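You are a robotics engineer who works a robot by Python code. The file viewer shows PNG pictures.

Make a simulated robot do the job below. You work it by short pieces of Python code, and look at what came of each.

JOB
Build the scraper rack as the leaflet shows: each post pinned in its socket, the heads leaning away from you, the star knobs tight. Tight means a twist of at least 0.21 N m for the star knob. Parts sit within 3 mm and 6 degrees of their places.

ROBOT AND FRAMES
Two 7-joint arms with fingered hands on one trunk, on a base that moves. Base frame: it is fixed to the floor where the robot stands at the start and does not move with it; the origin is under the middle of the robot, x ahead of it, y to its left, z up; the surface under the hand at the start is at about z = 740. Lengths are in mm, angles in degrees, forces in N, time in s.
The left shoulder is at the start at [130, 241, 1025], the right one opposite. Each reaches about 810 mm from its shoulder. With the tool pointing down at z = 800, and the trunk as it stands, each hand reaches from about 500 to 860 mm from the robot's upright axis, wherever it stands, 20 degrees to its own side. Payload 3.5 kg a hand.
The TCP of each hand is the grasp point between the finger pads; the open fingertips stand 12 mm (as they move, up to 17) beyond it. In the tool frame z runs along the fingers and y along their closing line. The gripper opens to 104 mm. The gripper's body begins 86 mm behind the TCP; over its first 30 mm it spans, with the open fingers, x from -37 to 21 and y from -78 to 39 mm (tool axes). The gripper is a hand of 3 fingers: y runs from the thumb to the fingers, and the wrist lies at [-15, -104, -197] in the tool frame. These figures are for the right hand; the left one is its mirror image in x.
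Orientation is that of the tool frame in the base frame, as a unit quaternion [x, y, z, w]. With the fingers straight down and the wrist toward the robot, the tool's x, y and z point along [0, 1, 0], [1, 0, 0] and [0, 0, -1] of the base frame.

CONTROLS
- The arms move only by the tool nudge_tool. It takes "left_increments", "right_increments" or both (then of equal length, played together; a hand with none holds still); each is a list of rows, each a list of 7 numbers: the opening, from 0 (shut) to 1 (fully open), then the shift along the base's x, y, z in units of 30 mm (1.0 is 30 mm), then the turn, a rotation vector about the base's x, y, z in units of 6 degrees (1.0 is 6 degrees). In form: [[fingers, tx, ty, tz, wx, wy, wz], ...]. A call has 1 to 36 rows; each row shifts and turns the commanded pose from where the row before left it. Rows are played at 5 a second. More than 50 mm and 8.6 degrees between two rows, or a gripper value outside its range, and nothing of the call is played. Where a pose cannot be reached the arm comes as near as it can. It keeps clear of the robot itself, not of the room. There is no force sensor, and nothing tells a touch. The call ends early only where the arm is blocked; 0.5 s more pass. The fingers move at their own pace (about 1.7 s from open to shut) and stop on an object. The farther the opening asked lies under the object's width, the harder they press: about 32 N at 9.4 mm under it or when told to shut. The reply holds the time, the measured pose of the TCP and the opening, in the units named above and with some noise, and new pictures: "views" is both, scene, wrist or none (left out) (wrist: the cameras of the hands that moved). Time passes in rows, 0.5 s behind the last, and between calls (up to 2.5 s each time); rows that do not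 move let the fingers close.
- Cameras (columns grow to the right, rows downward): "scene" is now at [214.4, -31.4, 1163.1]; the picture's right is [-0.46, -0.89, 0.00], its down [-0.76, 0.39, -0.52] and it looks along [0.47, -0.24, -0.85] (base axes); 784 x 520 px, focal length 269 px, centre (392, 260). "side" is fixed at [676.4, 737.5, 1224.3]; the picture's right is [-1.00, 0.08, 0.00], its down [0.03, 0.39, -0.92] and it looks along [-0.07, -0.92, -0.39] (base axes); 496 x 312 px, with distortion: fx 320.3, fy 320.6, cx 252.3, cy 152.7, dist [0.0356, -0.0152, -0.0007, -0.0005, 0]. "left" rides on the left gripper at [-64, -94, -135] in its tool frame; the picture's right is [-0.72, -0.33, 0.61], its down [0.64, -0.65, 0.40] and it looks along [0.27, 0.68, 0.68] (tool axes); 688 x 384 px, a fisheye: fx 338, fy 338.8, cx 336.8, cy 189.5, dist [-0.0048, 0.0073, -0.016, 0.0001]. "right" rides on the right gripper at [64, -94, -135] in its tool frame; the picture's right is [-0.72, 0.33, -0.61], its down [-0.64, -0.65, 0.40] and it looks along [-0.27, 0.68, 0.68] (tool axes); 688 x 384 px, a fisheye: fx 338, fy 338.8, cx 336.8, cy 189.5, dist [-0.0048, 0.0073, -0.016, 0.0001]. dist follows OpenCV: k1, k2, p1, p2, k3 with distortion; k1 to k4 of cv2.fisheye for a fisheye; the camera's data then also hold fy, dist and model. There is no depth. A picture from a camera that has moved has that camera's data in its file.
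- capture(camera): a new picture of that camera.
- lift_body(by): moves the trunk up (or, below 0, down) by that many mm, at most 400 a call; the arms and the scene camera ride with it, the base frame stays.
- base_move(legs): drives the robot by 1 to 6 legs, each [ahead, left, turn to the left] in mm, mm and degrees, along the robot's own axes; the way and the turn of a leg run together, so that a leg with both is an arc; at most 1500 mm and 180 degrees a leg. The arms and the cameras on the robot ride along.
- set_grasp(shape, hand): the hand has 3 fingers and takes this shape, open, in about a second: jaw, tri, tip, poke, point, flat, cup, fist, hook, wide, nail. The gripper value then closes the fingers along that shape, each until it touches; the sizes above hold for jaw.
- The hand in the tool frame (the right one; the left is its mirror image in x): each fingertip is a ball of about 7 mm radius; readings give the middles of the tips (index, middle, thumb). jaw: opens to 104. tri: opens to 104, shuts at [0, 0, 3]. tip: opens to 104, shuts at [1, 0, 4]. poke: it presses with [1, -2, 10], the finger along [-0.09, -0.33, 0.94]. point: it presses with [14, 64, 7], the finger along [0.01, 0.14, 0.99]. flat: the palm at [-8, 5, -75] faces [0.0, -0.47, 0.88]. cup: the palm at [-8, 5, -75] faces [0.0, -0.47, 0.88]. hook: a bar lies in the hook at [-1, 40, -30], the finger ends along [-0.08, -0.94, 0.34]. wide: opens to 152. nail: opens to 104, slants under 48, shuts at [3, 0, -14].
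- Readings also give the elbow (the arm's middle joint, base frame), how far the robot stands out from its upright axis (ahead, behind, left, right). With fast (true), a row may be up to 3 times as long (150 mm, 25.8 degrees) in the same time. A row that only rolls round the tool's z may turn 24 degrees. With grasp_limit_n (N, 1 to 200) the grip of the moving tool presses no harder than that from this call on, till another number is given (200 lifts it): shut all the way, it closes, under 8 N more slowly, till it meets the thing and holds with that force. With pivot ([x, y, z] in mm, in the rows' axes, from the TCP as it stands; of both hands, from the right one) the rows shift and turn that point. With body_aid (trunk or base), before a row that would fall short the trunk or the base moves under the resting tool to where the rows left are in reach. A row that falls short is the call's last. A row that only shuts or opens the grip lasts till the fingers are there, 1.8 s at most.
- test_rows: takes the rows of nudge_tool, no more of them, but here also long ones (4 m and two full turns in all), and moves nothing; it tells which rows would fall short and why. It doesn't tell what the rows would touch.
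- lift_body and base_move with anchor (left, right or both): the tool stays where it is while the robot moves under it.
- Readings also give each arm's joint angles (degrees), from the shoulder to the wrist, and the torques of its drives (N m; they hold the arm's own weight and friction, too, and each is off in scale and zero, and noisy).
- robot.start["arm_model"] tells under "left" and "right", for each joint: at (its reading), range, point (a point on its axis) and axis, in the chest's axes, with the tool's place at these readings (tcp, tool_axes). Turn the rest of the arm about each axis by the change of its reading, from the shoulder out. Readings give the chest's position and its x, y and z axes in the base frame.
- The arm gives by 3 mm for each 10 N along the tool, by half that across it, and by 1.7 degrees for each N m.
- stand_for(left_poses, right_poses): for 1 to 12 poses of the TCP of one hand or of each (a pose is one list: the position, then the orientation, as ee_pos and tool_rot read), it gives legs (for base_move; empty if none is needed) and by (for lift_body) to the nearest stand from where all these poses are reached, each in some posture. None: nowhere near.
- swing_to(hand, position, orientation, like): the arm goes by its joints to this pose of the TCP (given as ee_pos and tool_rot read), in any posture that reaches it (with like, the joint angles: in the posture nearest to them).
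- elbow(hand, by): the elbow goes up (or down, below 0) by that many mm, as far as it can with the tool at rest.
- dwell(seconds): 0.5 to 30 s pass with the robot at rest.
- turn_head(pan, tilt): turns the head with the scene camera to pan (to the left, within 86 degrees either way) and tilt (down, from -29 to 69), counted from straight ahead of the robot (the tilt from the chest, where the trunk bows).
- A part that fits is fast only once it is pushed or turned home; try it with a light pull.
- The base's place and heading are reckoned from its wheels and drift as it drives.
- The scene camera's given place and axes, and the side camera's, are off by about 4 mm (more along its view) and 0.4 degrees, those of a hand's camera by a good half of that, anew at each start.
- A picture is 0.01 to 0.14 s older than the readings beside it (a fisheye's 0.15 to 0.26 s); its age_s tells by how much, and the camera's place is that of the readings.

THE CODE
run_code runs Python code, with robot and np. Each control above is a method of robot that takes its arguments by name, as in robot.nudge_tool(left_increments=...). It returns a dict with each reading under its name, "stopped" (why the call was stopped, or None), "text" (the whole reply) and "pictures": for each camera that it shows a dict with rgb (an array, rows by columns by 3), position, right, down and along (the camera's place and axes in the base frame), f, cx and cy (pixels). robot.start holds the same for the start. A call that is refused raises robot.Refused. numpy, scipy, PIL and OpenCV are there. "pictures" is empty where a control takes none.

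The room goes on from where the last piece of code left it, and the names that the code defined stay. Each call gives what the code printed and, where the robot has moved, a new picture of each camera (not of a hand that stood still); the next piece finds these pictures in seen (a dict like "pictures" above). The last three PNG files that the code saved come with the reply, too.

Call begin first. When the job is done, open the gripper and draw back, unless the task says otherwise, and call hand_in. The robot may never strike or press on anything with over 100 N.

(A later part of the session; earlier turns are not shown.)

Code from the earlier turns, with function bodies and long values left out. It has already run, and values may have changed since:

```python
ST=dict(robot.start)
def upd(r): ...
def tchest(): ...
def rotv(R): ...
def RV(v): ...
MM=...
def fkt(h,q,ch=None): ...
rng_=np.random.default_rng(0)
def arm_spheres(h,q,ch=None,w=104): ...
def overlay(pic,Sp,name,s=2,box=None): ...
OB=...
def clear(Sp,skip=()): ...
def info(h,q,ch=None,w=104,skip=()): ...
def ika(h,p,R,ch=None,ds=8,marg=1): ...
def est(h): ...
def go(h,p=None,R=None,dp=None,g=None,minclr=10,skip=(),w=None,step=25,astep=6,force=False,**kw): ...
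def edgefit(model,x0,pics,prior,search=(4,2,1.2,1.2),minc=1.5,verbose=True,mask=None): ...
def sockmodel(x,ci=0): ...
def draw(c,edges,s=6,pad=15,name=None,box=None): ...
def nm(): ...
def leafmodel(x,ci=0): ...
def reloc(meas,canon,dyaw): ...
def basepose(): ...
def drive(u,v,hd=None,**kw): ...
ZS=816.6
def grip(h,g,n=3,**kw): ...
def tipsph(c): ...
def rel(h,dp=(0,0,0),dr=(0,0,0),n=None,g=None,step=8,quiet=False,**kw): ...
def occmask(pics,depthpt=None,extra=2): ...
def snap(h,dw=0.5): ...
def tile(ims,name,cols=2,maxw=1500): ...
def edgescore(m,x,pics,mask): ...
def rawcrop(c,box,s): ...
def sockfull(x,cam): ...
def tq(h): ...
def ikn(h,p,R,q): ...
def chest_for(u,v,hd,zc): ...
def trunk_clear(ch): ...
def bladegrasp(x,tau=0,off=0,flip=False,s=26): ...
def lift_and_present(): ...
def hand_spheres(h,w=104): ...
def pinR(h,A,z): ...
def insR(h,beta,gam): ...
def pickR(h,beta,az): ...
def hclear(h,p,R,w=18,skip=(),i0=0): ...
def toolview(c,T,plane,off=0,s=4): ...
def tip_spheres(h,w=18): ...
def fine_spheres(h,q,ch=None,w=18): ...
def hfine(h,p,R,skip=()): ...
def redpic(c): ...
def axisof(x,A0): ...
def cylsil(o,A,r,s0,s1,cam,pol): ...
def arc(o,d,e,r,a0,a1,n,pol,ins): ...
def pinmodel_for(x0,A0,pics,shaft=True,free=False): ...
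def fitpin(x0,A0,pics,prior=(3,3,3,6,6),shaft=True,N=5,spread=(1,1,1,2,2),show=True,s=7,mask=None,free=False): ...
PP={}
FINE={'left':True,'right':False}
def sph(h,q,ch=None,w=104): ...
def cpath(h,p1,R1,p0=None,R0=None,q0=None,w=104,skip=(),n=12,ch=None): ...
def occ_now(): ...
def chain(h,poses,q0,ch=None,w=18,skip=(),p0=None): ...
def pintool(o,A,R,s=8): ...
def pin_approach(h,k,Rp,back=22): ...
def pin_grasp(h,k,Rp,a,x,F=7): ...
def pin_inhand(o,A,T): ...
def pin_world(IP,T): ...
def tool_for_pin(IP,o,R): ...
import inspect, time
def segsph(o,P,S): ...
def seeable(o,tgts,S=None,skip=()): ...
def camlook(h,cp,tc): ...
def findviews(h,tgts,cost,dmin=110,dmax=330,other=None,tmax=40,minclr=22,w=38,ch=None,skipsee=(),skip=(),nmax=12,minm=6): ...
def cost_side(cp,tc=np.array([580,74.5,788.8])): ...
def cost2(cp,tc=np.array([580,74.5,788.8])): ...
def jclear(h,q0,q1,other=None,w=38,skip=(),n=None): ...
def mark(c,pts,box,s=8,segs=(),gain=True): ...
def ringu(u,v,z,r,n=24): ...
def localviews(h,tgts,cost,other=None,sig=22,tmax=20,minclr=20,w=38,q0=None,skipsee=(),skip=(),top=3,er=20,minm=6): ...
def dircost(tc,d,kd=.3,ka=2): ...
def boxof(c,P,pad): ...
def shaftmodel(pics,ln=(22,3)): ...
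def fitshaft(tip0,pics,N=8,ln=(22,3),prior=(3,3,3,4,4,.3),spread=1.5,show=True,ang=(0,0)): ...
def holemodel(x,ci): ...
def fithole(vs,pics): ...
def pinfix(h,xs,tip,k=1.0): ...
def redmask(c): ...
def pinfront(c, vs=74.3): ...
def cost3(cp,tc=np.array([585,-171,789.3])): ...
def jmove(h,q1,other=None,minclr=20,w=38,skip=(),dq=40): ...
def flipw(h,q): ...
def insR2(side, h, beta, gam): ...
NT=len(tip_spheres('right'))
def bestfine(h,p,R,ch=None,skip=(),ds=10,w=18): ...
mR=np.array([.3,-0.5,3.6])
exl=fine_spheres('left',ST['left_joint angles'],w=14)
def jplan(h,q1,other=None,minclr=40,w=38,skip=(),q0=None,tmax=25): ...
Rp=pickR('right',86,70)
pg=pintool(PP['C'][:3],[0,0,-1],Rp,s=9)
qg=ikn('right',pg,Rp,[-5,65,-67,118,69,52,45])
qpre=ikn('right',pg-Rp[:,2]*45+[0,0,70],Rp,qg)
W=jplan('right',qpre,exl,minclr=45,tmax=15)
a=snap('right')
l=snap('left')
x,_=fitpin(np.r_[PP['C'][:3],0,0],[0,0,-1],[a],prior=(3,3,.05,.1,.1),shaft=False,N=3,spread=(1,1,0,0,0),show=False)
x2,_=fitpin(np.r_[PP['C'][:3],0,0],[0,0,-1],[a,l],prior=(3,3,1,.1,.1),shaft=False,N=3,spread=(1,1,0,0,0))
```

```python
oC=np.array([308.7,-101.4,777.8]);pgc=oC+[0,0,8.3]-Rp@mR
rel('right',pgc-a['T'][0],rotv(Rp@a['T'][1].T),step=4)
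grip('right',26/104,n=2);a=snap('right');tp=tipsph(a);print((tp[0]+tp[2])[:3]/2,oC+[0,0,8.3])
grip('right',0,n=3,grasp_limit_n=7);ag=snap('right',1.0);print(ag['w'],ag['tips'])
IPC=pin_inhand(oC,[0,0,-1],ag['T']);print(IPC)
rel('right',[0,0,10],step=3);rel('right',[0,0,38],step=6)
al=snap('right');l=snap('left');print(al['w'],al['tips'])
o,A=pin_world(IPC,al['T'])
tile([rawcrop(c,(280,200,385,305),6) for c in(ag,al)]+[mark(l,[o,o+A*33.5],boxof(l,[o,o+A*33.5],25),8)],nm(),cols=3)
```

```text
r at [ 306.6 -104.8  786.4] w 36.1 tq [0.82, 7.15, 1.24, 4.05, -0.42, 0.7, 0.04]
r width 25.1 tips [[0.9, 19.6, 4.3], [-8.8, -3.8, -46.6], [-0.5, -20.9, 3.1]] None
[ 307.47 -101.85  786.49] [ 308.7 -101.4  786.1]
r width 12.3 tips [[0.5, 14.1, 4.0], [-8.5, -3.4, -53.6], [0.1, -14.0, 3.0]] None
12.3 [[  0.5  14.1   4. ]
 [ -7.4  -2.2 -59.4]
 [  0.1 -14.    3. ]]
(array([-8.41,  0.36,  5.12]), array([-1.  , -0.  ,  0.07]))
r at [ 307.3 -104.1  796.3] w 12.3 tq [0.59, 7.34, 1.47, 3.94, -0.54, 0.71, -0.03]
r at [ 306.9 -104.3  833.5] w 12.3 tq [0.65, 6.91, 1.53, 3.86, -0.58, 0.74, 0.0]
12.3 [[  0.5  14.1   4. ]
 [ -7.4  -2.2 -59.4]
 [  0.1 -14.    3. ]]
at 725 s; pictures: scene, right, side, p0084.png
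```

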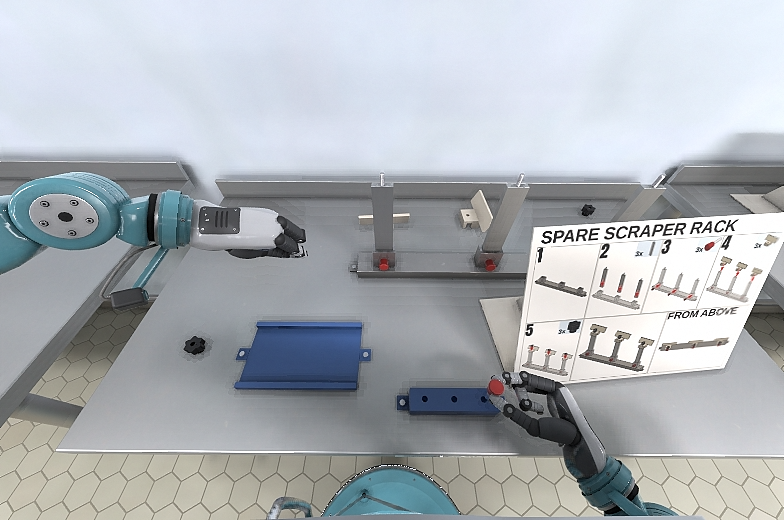

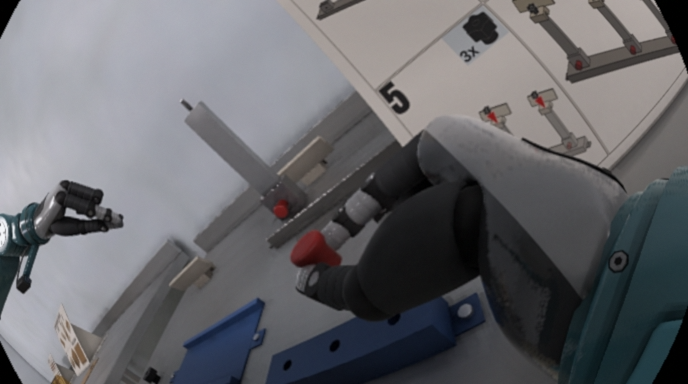

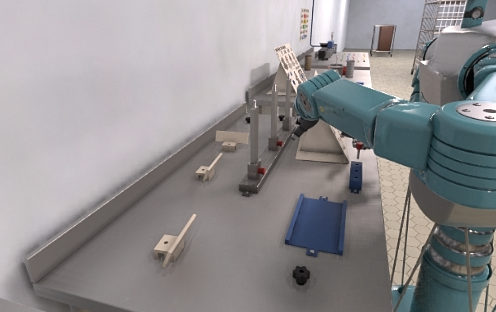

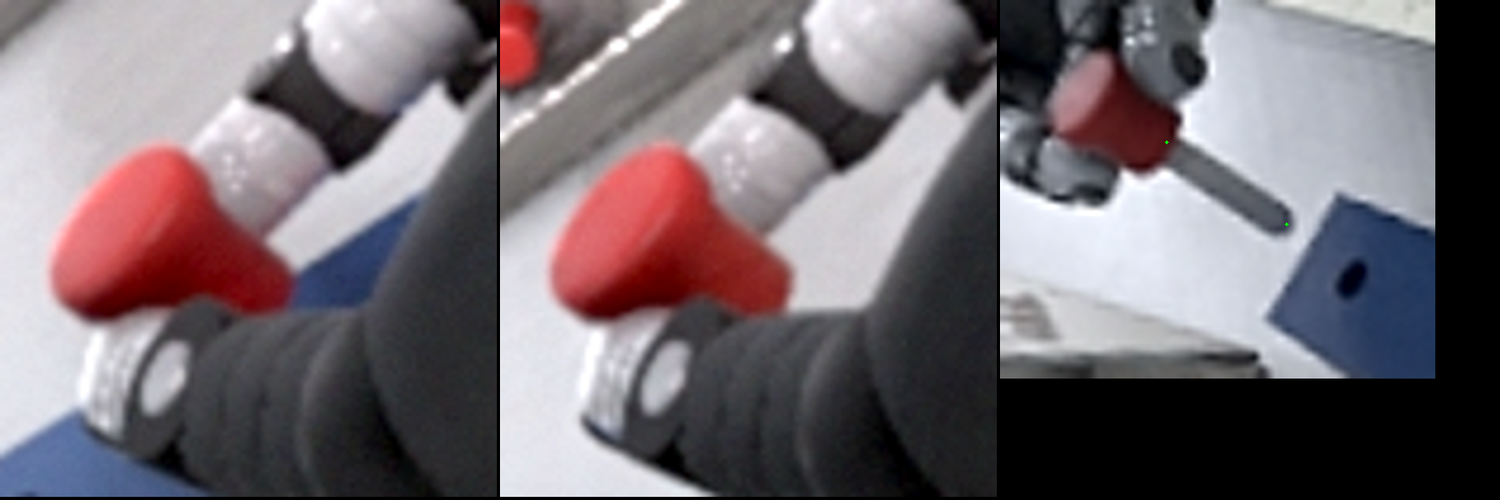

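```python
del OB['pinC']
R3=insR2(-1,'right',86.5,33);p3,R3n=tool_for_pin(IPC,[563,-416.5,789.4],R3);print(p3,rotv(R3n@R3.T),hfine('right',p3,R3n),hfine('right',p3+[20,0,0],R3n))
tg3=np.array([[572,-416.5,789.3],[585,-416.5,789.3],[597,-416.5,789.3]])
def cost4(cp,tc=np.array([585,-416.5,789.3])):
    d=cp-tc;D=np.linalg.norm(d);el=np.degrees(np.arcsin(d[2]/D));az=np.degrees(np.arctan2(-d[0],d[1]))
    return D*.4+abs(el-35)*1.5+abs(az-10)*.5+rng_.uniform(0,30)
for v,hd,z in((-420,0,1130),(-520,0,1130),(-450,-12,1130),(-520,0,1200)):
    ch=chest_for(16,v,hd,z);q,s=bestfine('right',p3,R3n,ch);print('STAND',v,hd,z,round(s),info('right',q,ch,w=14))
    if q is None:continue
    q2,s2=bestfine('right',p3+[24,0,0],R3n,ch);print('   end',round(s2))
    V_=findviews('left',tg3,cost4,other=fine_spheres('right',q,ch,14),ch=ch,tmax=14,dmin=130,dmax=330,nmax=5,w=20)
```

```text
[ 554.26 -419.28  792.99] [ 0.   -0.42 -0.19] (5.6, 'gus1_5', 20) (10.4, 'post3', 23)
STAND -420 0 1130 72 q=[76, 30, -91, 73, -26, 37, 80] m=53 hand=(5.7, 'gus1_3', 18) arm=(32.9, 'leaf', 13) self=164 el=[ 359. -785. 1004.]
   end 73
tried 78
STAND -520 0 1130 73 q=[91, 11, -120, 66, 22, 30, 53] m=27 hand=(5.7, 'gus1_3', 18) arm=(35.4, 'leaf', 13) self=121 el=[ 404. -794. 1054.]
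   end 73
0 125 cam [ 560. -236.  979.] tcp [ 668. -268.  842.] z [ 0.59  0.49 -0.65] q=[110, 31, -119, 79, 87, -54, -73] m=28 hand=(37.7, 'leaf', 27) arm=(30.2, 'leaf', 12) self=167 el=[ 382. -146. 1151.]
1 128 cam [ 583. -270.  955.] tcp [ 680. -335.  823.] z [ 0.16  0.14 -0.98] q=[105, 24, -123, 52, -38, 48, 100] m=24 hand=(35.2, 'post3', 6) arm=(28.3, 'leaf', 10) self=150 el=[ 398. -181. 1126.]
2 128 cam [ 558. -242.  976.] tcp [ 617. -266.  810.] z [ 0.    0.46 -0.89] q=[108, 25, -125, 58, -56, 63, 109] m=22 hand=(25.2, 'rack', 7) arm=(32.5, 'leaf', 11) self=154 el=[ 395. -173. 1138.]
3 132 cam [ 566. -306.  969.] tcp [ 694. -391.  881.] z [ 0.36 -0.1  -0.93] q=[106, 33, -113, 70, -40, 28, 106] m=34 hand=(23.7, 'post3', 21) arm=(31.6, 'leaf', 11) self=173 el=[ 380. -139. 1133.]
tried 89
STAND -450 -12 1130 68 q=[78, 3, -93, 49, -27, 47, 79] m=26 hand=(5.7, 'gus1_3', 18) arm=(26.9, 'leaf', 13) self=95 el=[ 331. -750.  999.]
   end 60
0 99 cam [ 612. -336.  900.] tcp [ 685. -446.  781.] z [ 0.21 -0.04 -0.98] q=[105, 17, -140, 51, -3, 41, 74] m=7 hand=(25.6, 'post3', 22) arm=(22.7, 'leaf', 9) self=137 el=[ 462. -227. 1117.]
1 109 cam [ 614. -321.  902.] tcp [ 716. -442.  821.] z [ 0.27 -0.28 -0.92] q=[106, 25, -140, 57, -153, -35, -124] m=7 hand=(46.9, 'post3', 22) arm=(24.2, 'post2', 12) self=156 el=[ 458. -187. 1125.]
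2 110 cam [ 601. -322.  916.] tcp [ 703. -440.  832.] z [ 0.37 -0.18 -0.91] q=[108, 30, -130, 68, -4, 26, 69] m=17 hand=(25.5, 'post3', 23) arm=(34.0, 'leaf', 10) self=168 el=[ 453. -161. 1136.]
3 113 cam [ 590. -290.  927.] tcp [ 675. -370.  793.] z [-0.03 -0.07 -1.  ] q=[108, -11, 137, 62, 101, 71, 61] m=10 hand=(26.1, 'rack', 14) arm=(22.6, 'leaf', 10) self=82 el=[ 445. -336. 1134.]
4 114 cam [ 573. -341.  917.] tcp [ 693. -430.  822.] z [ 0.22 -0.21 -0.95] q=[110, 33, -135, 76, 16, 14, 74] m=12 hand=(23.9, 'post3', 23) arm=(22.1, 'leaf', 11) self=176 el=[ 448. -145. 1141.]
tried 82
STAND -520 0 1200 65 q=[67, 0, -93, 32, -16, 47, 66] m=23 hand=(5.7, 'gus1_3', 18) arm=(24.6, 'leaf', 13) self=76 el=[ 343. -734. 1039.]
   end -99
0 125 cam [ 585. -300.  966.] tcp [ 720. -345.  859.] z [ 0.28  0.08 -0.96] q=[92, 18, -120, 39, -32, 31, 103] m=27 hand=(46.8, 'post2', 26) arm=(39.7, 'leaf', 11) self=139 el=[ 377. -209. 1151.]
1 125 cam [ 575. -301.  962.] tcp [ 714. -352.  865.] z [ 0.3  -0.04 -0.95] q=[93, 22, -123, 47, -16, 25, 96] m=24 hand=(29.9, 'post2', 26) arm=(30.6, 'post2', 14) self=151 el=[ 372. -187. 1157.]
tried 91
at 725 s; pictures: none, as the robot has not moved
```

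```python
def sweepcheck(u,v,hd,n=12):
    u0,v0,a0=basepose();c,C=tchest();out={}
    for h in('left','right'):
        S=arm_spheres(h,ST[h+'_joint angles'],w=ST[h+'_gripper_width']);m=(1e9,)
        seq=[(u0+(u-u0)*t,v0+(v-v0)*t,a0) for t in np.linspace(0,1,n)]+[(u,v,a0+(hd-a0)*t) for t in np.linspace(0,1,n)]
        for uu,vv,aa in seq:
            T_=S.copy();T_[:,:3]=(S[:,:3]-[u0,v0,0])@RV([0,0,aa-a0]).T+[uu,vv,0];m=min(m,clear(T_),key=lambda x:x[0])
        out[h]=m
    out['trunk']=min(trunk_clear((RV([0,0,aa-a0])@(c-[u0,v0,0])+[uu,vv,0],RV([0,0,aa-a0])@C)) for uu,vv,aa in seq)
    return out
p,R=est('left');go('left',[470,230,1130],R,w=14,minclr=30)
exl=fine_spheres('left',ST['left_joint angles'],w=14)
go('right',dp=[-10,-20,30],w=14,minclr=15)
qc,s=bestfine('right',np.array([430,-260,1150.]),R3n);print(info('right',qc,w=14))
S=[q for q in ika('right',np.array([430,-260,1150.]),R3n,None,15,marg=12) if q[1]<100 and q[5]>0]
for q in S:print(info('right',q,w=14))
```

```text
l at [ 469.1  229.7 1130.1] err [-0.9 -0.3  0.1] [ 0.1  0.1 -0. ] w 0.4 q [105, 70, -63, 118, 124, -56, -44] clr (157.4, 'post1', 0)
r at [ 298.3 -124.6  863.1] err [ 1.8  0.  -1.2] [-0.1  0.1  0. ] w 12.4 q [-11, 81, -60, 135, 73, 55, 41] clr (37.9, 'leaf', 10)
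q=[-29, 98, 60, 93, -16, 83, 109] m=32 hand=(139.8, 'leaf', 14) arm=(218.9, 'leaf', 14) self=215 el=[ 169. -481. 1166.]
q=[62, 63, -4, 93, -43, 98, 135] m=17 hand=(139.8, 'leaf', 14) arm=(183.6, 'leaf', 11) self=215 el=[ 237. -454. 1058.]
q=[101, 82, -64, 93, -23, 86, 116] m=29 hand=(139.9, 'leaf', 14) arm=(214.8, 'leaf', 13) self=215 el=[ 182. -481. 1136.]
q=[68, 74, -20, 93, -33, 91, 126] m=24 hand=(139.9, 'leaf', 14) arm=(202.7, 'leaf', 12) self=215 el=[ 207. -472. 1093.]
at 730 s; pictures: scene, right, left, side
```

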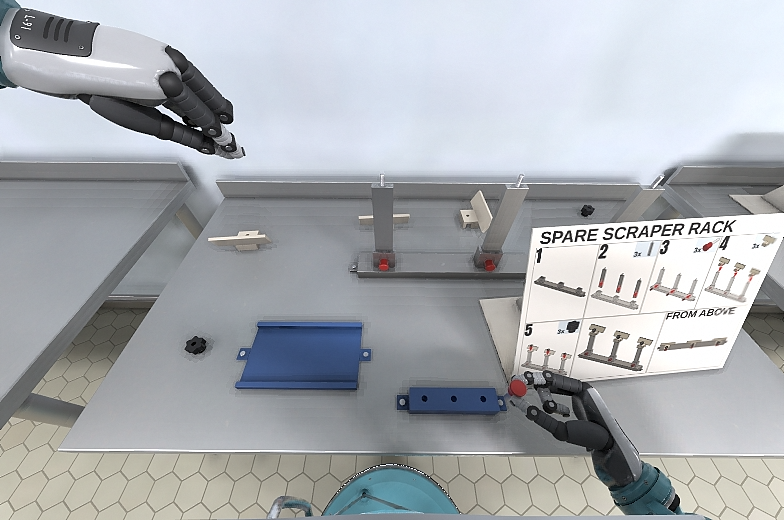

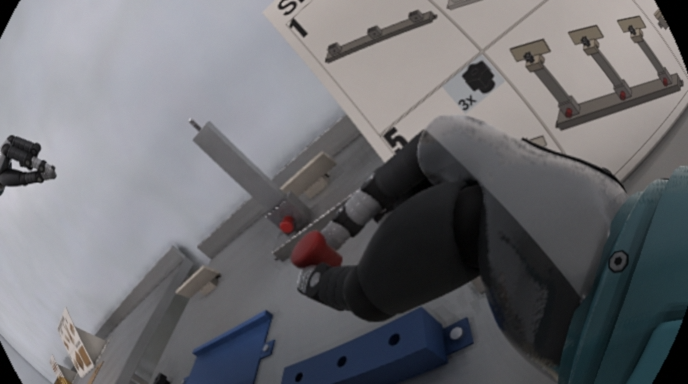

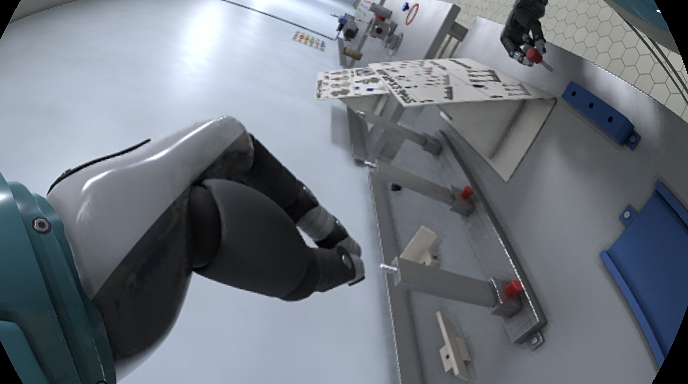

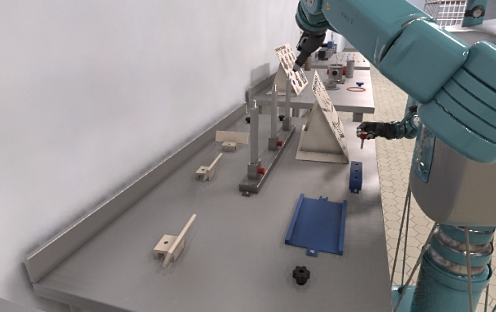

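```python
qc=ikn('right',[430,-260,1150.],R3n,[85,78,-42,93,-28,88,120])
W=jplan('right',qc,exl,minclr=33,w=14,tmax=12)
for q in W:jmove('right',q,exl,minclr=28,w=14,dq=30)
a=snap('right');print(a['w'],a['tips'])
sc_=sweepcheck(16,-500,-4);print(sc_)
tile([rawcrop(c,(280,200,385,305),6) for c in(al,a)],nm())
```

```text
via [ 30.  85. -55. 126.  14.  68.  73.] [ 284. -116. 1015.] (44.9, 'leaf', 11) (48.5, 'leaf', 26)
jpath (44.9, 'leaf', 11)
r at [ 284.2 -115.4 1014.7] q [26, 84, -51, 126, 13, 68, 74]
jpath (49.0, 'leaf', 26)
r at [ 428.7 -259.8 1155.5] q [80, 79, -38, 93, -28, 88, 121]
9.9 [[  0.   12.8   4.3]
 [ -7.4  -2.2 -59.4]
 [ -0.3 -13.2   2.6]]
{'left': (110.3, 'leaf', 14), 'right': (146.4, 'leaf', 14), 'trunk': 99.4}
at 739 s; pictures: scene, right, side, p0085.png
```

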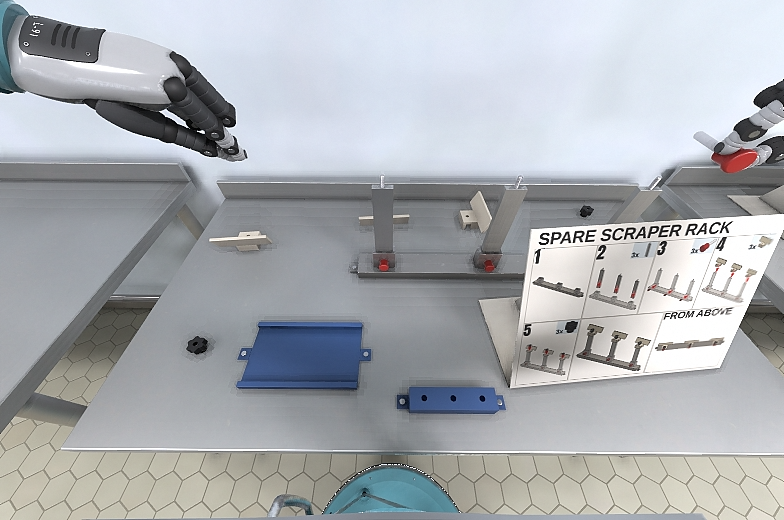

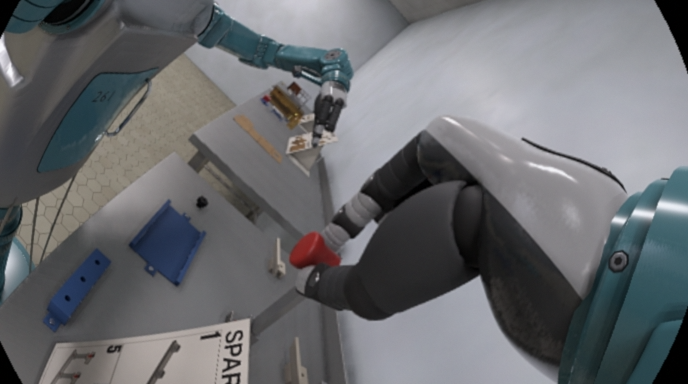

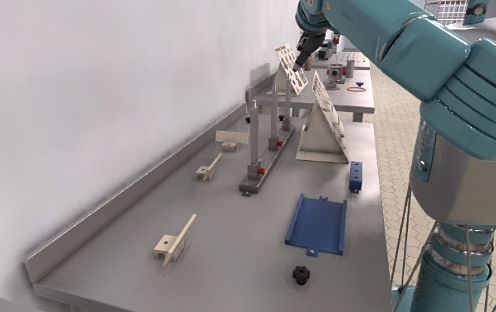

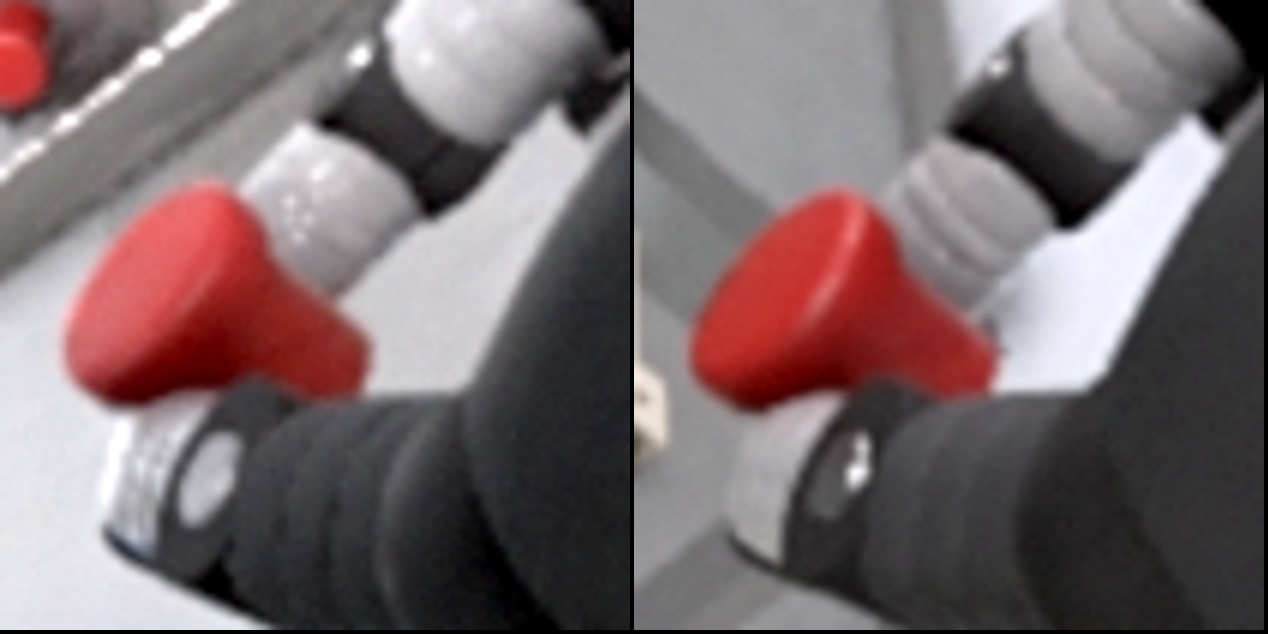

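```python
a0=a
drive(16,-500,-4);print(basepose(),tchest()[0])
a=snap('right');l=snap('left');print(a['w'],a['tips'])
tile([rawcrop(c,(280,200,385,305),6) for c in(a0,a)],nm())
```

```text
l p [ 483.2 -376.  1127.9] z [0.384, -0.35, -0.854] y [-0.075, -0.934, 0.349] w 0.4 q [106, 70, -66, 119, 124, -54, -45] el [ 268.  -15. 1147.]
r p [ 407.  -861.5 1155. ] z [0.113, 0.537, -0.836] y [0.065, 0.836, 0.546] w 10.0 q [80, 79, -38, 93, -28, 88, 121] el [  152. -1060.  1120.]
base [  18. -516.] -3.8 chest [  88. -522. 1131.] t 745.0
(np.float64(17.65924611103319), np.float64(-516.29299927938), np.float64(-3.770000000000003)) [  87.92 -522.05 1130.9 ]
10.0 [[  0.   12.8   4.3]
 [ -7.4  -2.2 -59.4]
 [ -0.3 -13.2   2.6]]
at 746 s; pictures: scene, right, left, side, p0086.png
```

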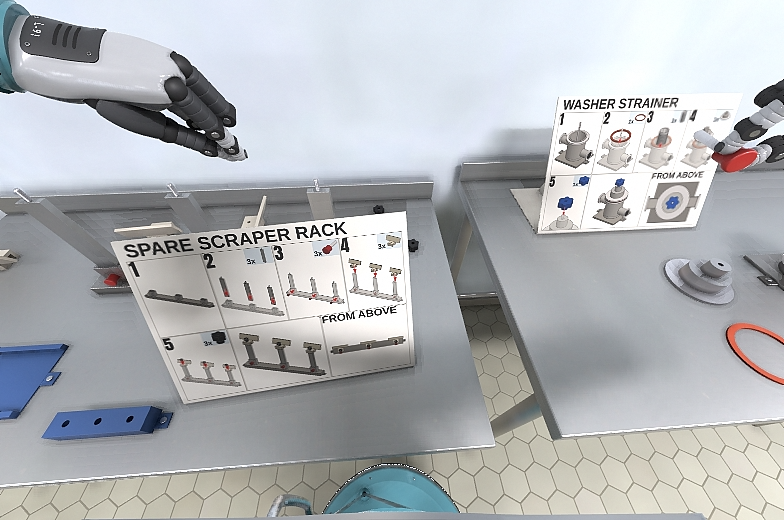

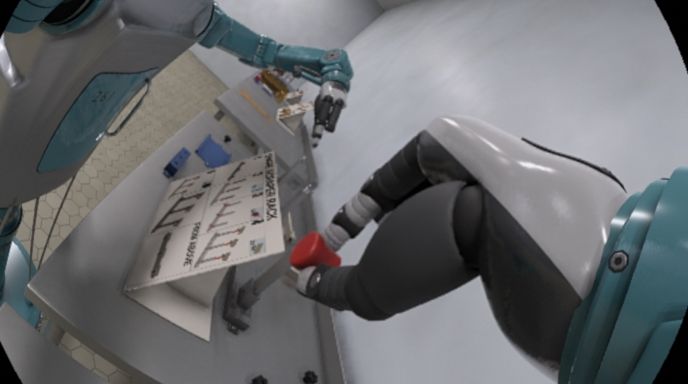

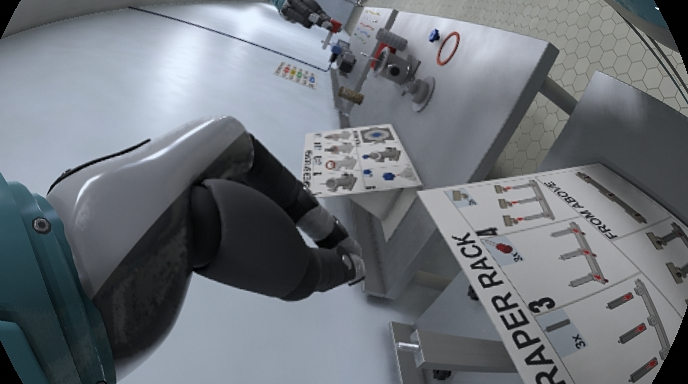

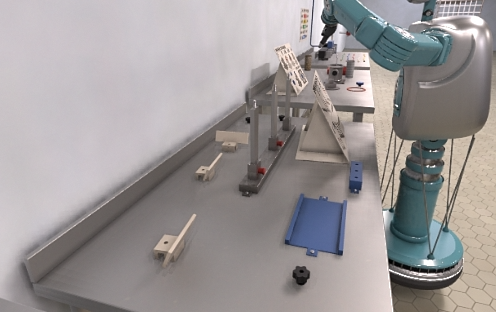

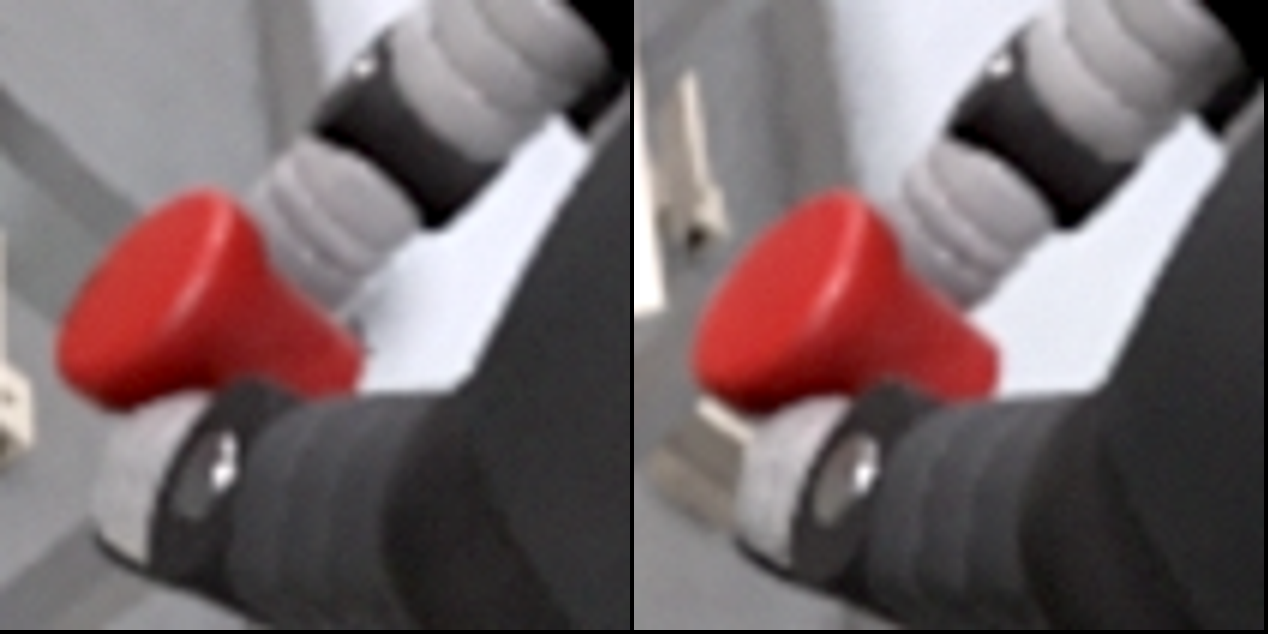

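```python
def boxsegs(bx):
    c,R,hs=bx;S=[]
    for i in range(3):
        for a in(-1,1):
            for b in(-1,1):
                e=np.zeros(3);e[(i+1)%3]=a;e[(i+2)%3]=b;p0=e.copy();p1=e.copy();p0[i]=-1;p1[i]=1
                S.append(np.linspace(c+R@(p0*hs),c+R@(p1*hs),8))
    return S
def showOB(c,keys,box=None,s=2,extra=()):
    box=box or (0,0,c['rgb'].shape[1],c['rgb'].shape[0])
    S=[P for k in keys for P in boxsegs(OB[k]) if ((P-c['position'])@c['along']).min()>10]
    return mark(c,[],box,s,segs=S+list(extra))
LEAF=np.array([[483,-147,1006],[523,-567,1006],[373,-581,746],[333,-162,746],[483,-147,1006]],float)
LS=[np.linspace(LEAF[i],LEAF[i+1],12) for i in range(4)]
tile([showOB(l,['post3','stud3'],(344,150,688,384),4,LS),showOB(a,['post3','stud3','sock3','post2','rack'],(100,130,344,384),4,LS)],nm(),cols=1)
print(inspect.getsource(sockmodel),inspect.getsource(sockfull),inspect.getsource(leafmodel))
```

```text
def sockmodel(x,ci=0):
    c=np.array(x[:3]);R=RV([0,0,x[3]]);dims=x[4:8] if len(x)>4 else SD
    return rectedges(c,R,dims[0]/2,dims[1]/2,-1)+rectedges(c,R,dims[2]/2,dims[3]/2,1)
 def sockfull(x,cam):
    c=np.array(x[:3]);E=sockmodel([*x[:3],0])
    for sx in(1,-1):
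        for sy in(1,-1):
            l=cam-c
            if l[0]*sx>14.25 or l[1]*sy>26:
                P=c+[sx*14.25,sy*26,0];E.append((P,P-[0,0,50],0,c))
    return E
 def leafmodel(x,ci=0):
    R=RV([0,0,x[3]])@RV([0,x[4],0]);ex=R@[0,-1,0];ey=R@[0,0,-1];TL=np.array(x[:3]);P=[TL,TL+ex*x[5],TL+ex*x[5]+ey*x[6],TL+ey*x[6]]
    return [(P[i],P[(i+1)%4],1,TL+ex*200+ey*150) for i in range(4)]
at 746 s; pictures: p0087.png
```

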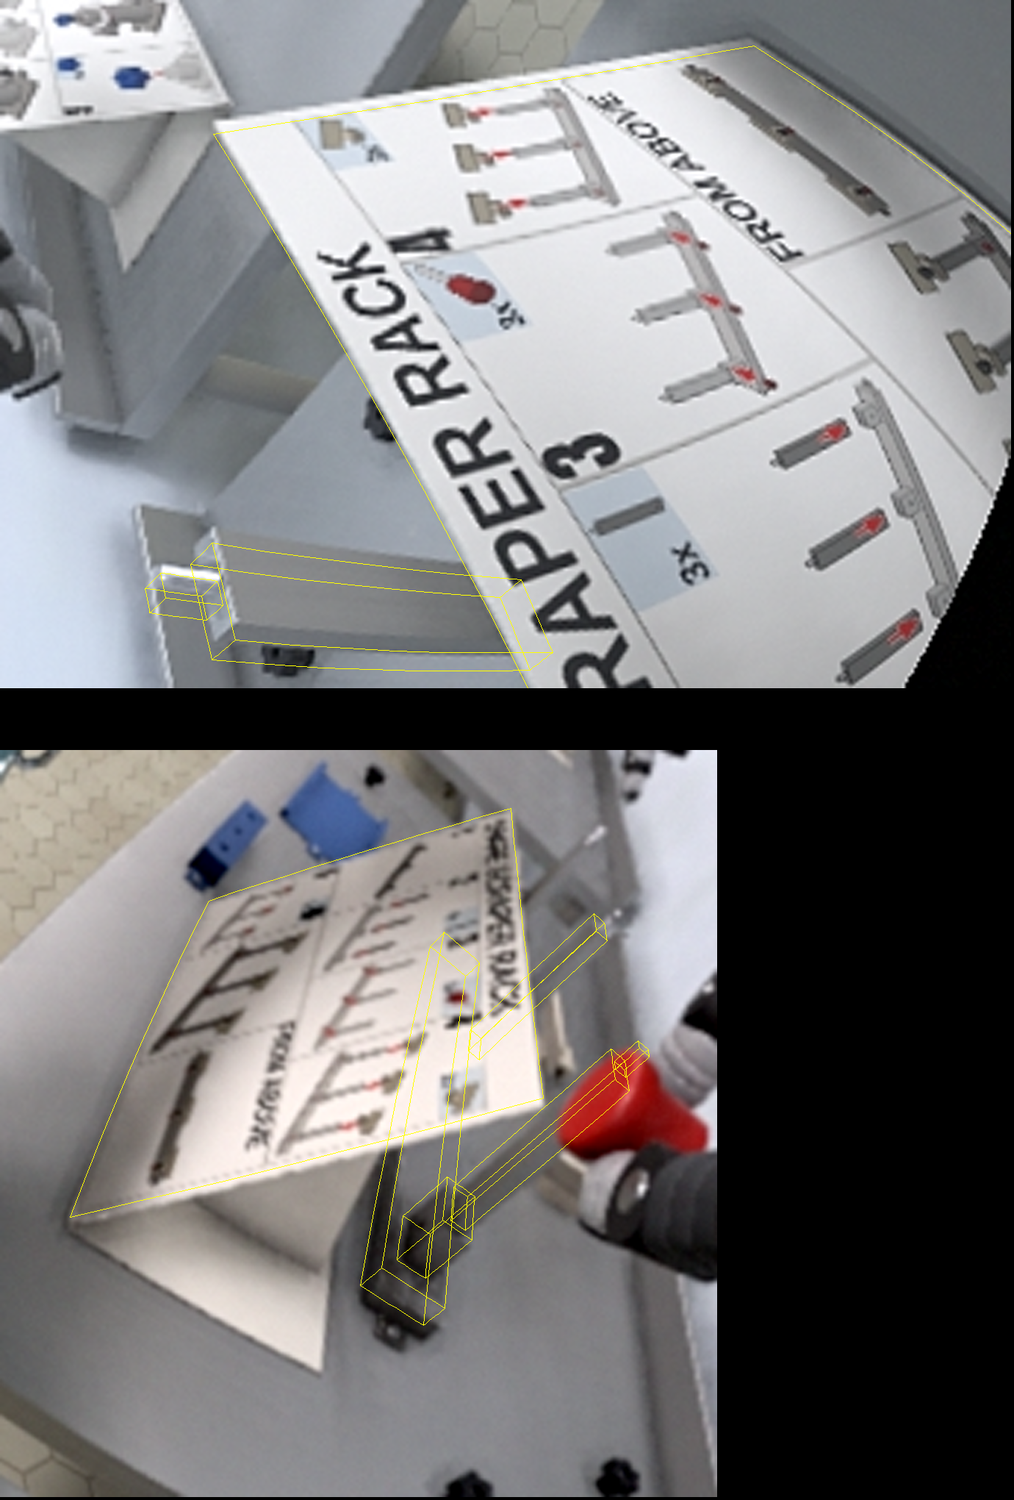

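```python
f,fp=reloc([615,-422],[615,-416.5],0)
exr=fine_spheres('right',ST['right_joint angles'],w=14)
tgs=np.array([[598,-416.5,819],[615,-386,819],[598,-440,819]])
Q1=localviews('left',tgs,dircost([605,-416,816],[-.1,.45,1]),exr,tmax=15,minclr=35,w=20,sig=30)
tgs2=np.array([[598,-171,819],[615,-201,819]])
Q2=localviews('left',tgs2,dircost([605,-171,816],[-.1,-.45,1]),exr,tmax=15,minclr=35,w=20,sig=30)
```

```text
108 cam [ 587. -298. 1093.] uv [573.  74.] [92, 39, -63, 89, 107, -66, -113] (37.8, 'stud3', 14)
108 cam [ 590. -299. 1090.] uv [584.  90.] [90, 37, -61, 86, 108, -69, -112] (35.2, 'stud3', 15)
109 cam [ 588. -292. 1094.] uv [571.  80.] [91, 39, -62, 88, 108, -68, -114] (35.5, 'stud3', 0)
119 cam [ 534. -260. 1080.] uv [486.  86.] [103, 41, -89, 92, 58, -86, -54] (37.9, 'post3', 11)
120 cam [ 532. -258. 1081.] uv [476.  82.] [103, 41, -89, 92, 57, -87, -53] (41.4, 'post3', 11)
123 cam [ 542. -244. 1091.] uv [542.  52.] [103, 45, -84, 92, 55, -79, -49] (55.6, 'stud3', 4)
at 746 s; pictures: none, as the robot has not moved
```

```python
def fitsock(c,vs,N=12,sp=4):
    m=lambda x,ci:sockfull(x,c['position']);om=occmask([c]);pm=np.zeros(c['rgb'].shape[:2],np.uint8);bs=[]
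    s0=np.array([615,vs,ZS])
    for k in range(N):
        x0=s0+np.r_[rng_.normal(size=2)*sp*(k>0),0]
        try:x=edgefit(m,x0,[c],[6,6,.3],search=(4,2,1.5,1.2),mask=om,verbose=False)
        except Exception:continue
        bs.append((edgescore(m,x,[c],om),x))
    bs.sort(key=lambda t:-t[0]);print([(int(t[0]),(t[1]-s0).round(1).tolist()) for t in bs[:5]]);x=bs[0][1]
    return x,draw(c,m(x,0),s=8,pad=14)
jmove('left',Q2[2],exr,minclr=30,w=20);l2=snap('left')
jmove('left',Q1[0],exr,minclr=28,w=20);l3=snap('left')
s2,i2=fitsock(l2,-171);s3,i3=fitsock(l3,-416.5)
tile([i2,i3],nm())
```

```text
jpath (55.6, 'stud3', 4)
l at [ 697.1 -230.  1003.7] q [105, 45, -88, 92, 57, -78, -49]
jpath (-11.6, 'stud3', 4)
(-11.6, 'stud3', 4) [105.3  44.8 -87.5  91.8  56.9 -77.6 -48.5]
Traceback (most recent call last):
  File "code156", line 12, in <module>
    jmove('left',Q1[0],exr,minclr=28,w=20);l3=snap('left')
    ~~~~~^^^^^^^^^^^^^^^^^^^^^^^^^^^^^^^^^
  File "code134", line 6, in jmove
    if c[0]<minclr:print(c,q0);raise RuntimeError('jpath')
                               ^^^^^^^^^^^^^^^^^^^^^^^^^^^
RuntimeError: jpath
at 751 s; pictures: scene, left, side
```

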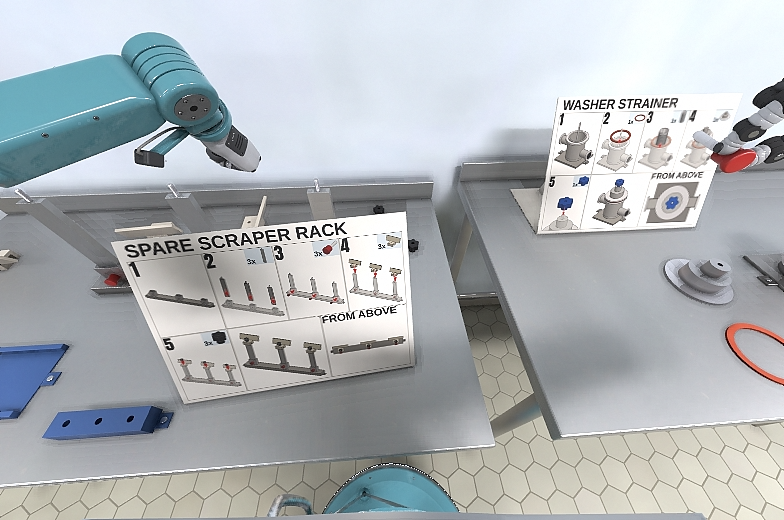

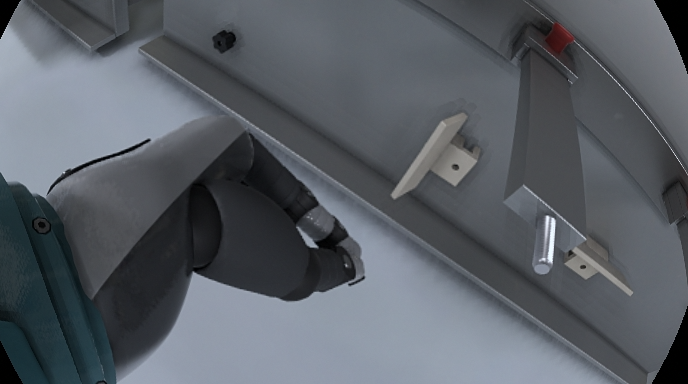

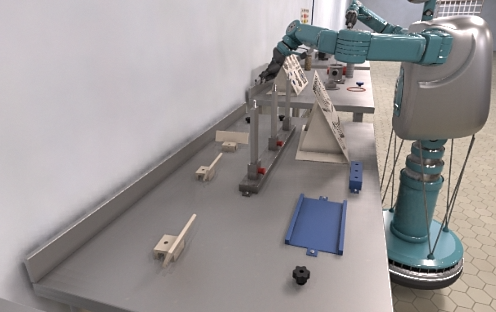

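```python
s2,i2=fitsock(l2,-171)
Q1=localviews('left',tgs,dircost([605,-416,816],[-.15,.7,1]),exr,tmax=15,minclr=33,w=20,sig=30)
jmove('left',Q1[0],exr,minclr=28,w=20);l3=snap('left')
s3,i3=fitsock(l3,-416.5)
tile([i2,i3],nm())
```

```text
[(417, [0.9, -1.9, -0.1]), (417, [0.9, -1.9, -0.1]), (417, [0.9, -1.9, -0.1]), (417, [0.9, -1.9, -0.1]), (385, [0.8, -6.4, -0.1])]
83 cam [ 578. -276. 1002.] uv [473. 105.] [101, 38, -100, 66, 115, -50, -59] (33.0, 'post3', 6)
84 cam [ 579. -275.  997.] uv [462.  94.] [102, 37, -102, 66, 115, -49, -61] (32.3, 'post3', 6)
85 cam [ 575. -275.  990.] uv [455.  98.] [100, 38, -100, 66, 114, -50, -57] (33.6, 'post3', 6)
jpath (33.0, 'post3', 6)
l at [ 688.1 -342.1  880.1] q [98, 38, -94, 66, 111, -52, -58]
[(390, [-0.5, -1.9, 0.1]), (390, [-0.5, -1.9, 0.1]), (390, [-0.5, -1.9, 0.1]), (374, [4.3, -2.3, -0.0]), (331, [-0.4, 2.4, 0.1])]
at 757 s; pictures: scene, left, side, p0088.png
```

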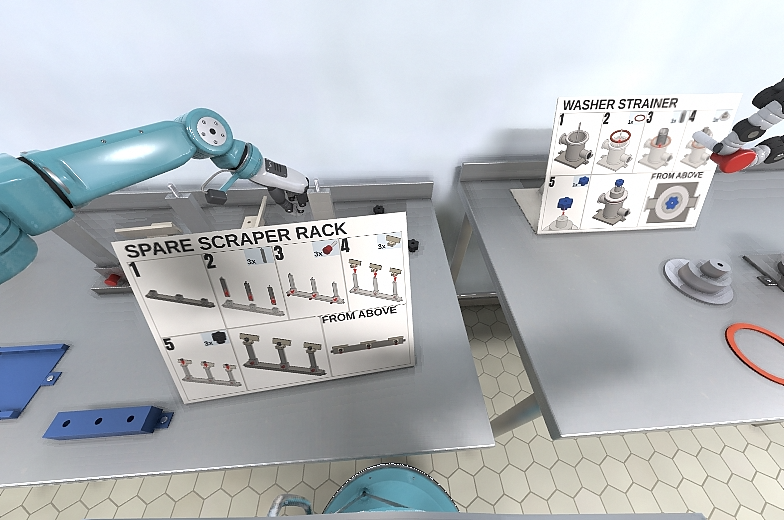

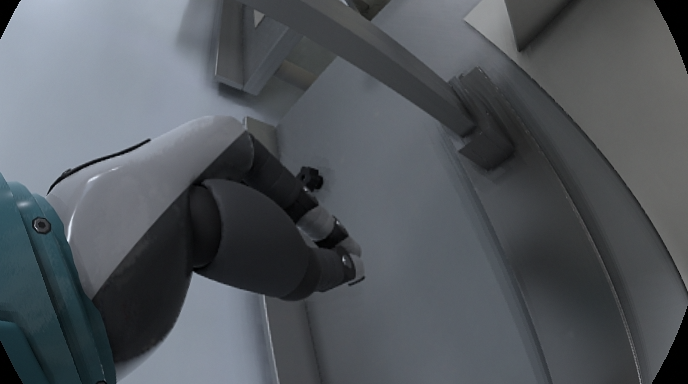

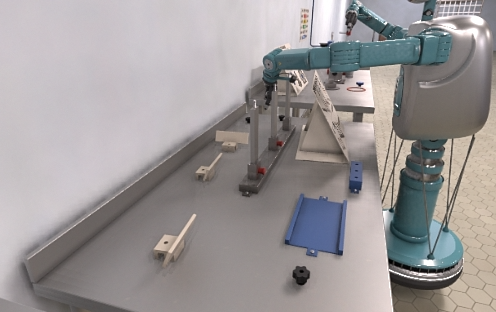

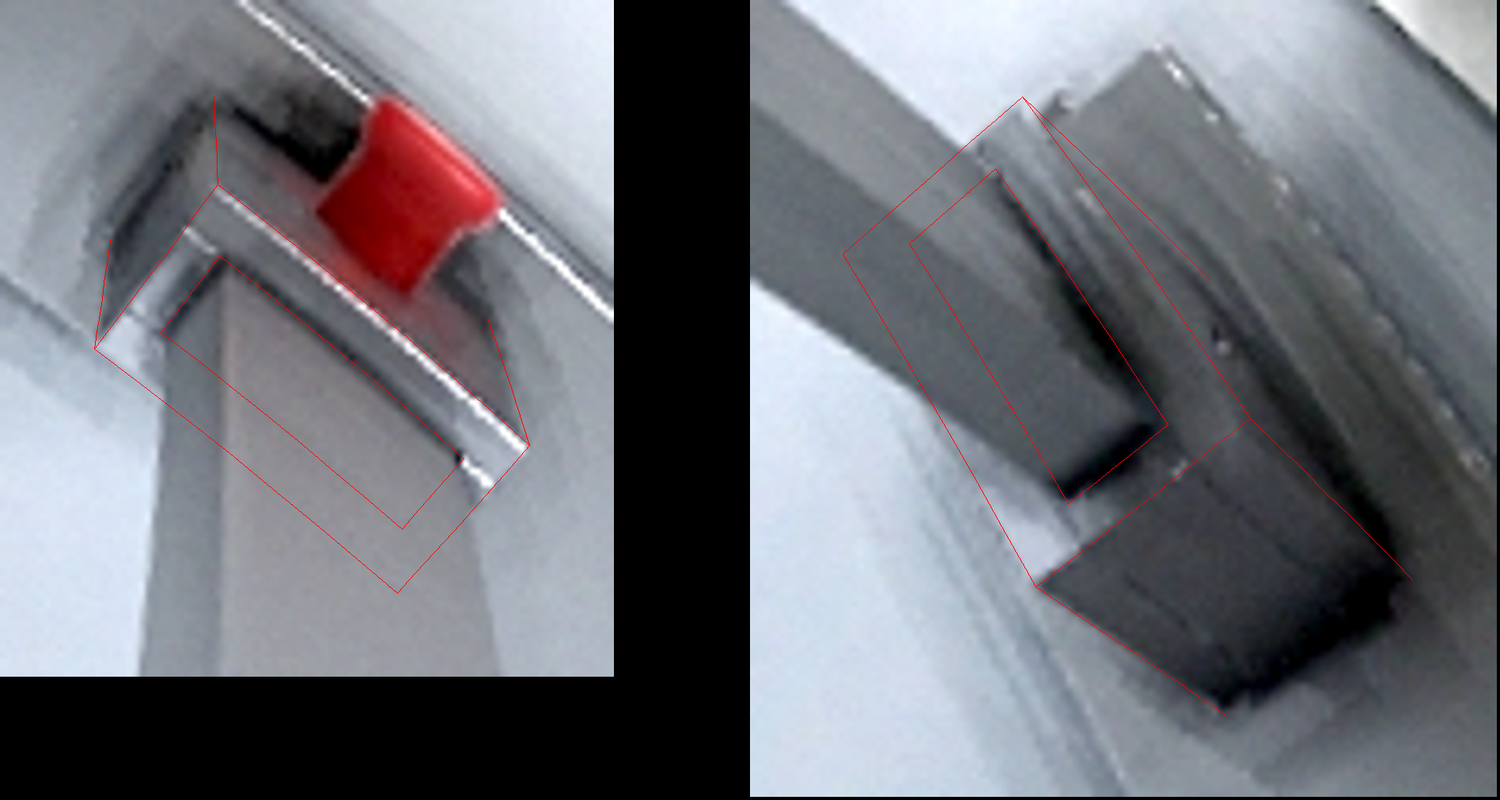

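```python
f,fp=reloc(s3,[615,-416.5],-0.33);l3=fp(l3);l2=fp(l2);print(basepose())
GE=[np.linspace([546,-478,745],[486,-478,947],12)]
print([ (k,OB[k][0].round(),OB[k][2].round(1)) for k in OB if k.startswith('gus1')][:5],OB['foot'])
tile([showOB(l3,['foot']+[f'gus1_{i}' for i in range(5)],(420,0,688,130),5,GE),mark(l3,[],(420,0,688,130),5)],nm(),cols=1)
```

```text
(np.float64(18.701731067670444), np.float64(-512.2930054558343), np.float64(-3.440000000000005))
[('gus1_0', array([ 457., -487.,  752.]), array([89. , 11.9,  7.2])), ('gus1_1', array([ 459., -486.,  767.]), array([82.7, 11.3,  7.2])), ('gus1_2', array([ 461., -486.,  781.]), array([76.3, 10.6,  7.2])), ('gus1_3', array([ 463., -485.,  796.]), array([70. , 10. ,  7.2])), ('gus1_4', array([ 465., -484.,  810.]), array([63.7,  9.4,  7.2]))] (array([ 447.73, -362.84,  747.39]), array([[ 1. ,  0.1,  0. ],
       [ 0.1, -1. ,  0. ],
       [ 0. ,  0. ,  1. ]]), array([ 96. , 213. ,   2.5]))
at 757 s; pictures: p0089.png
```

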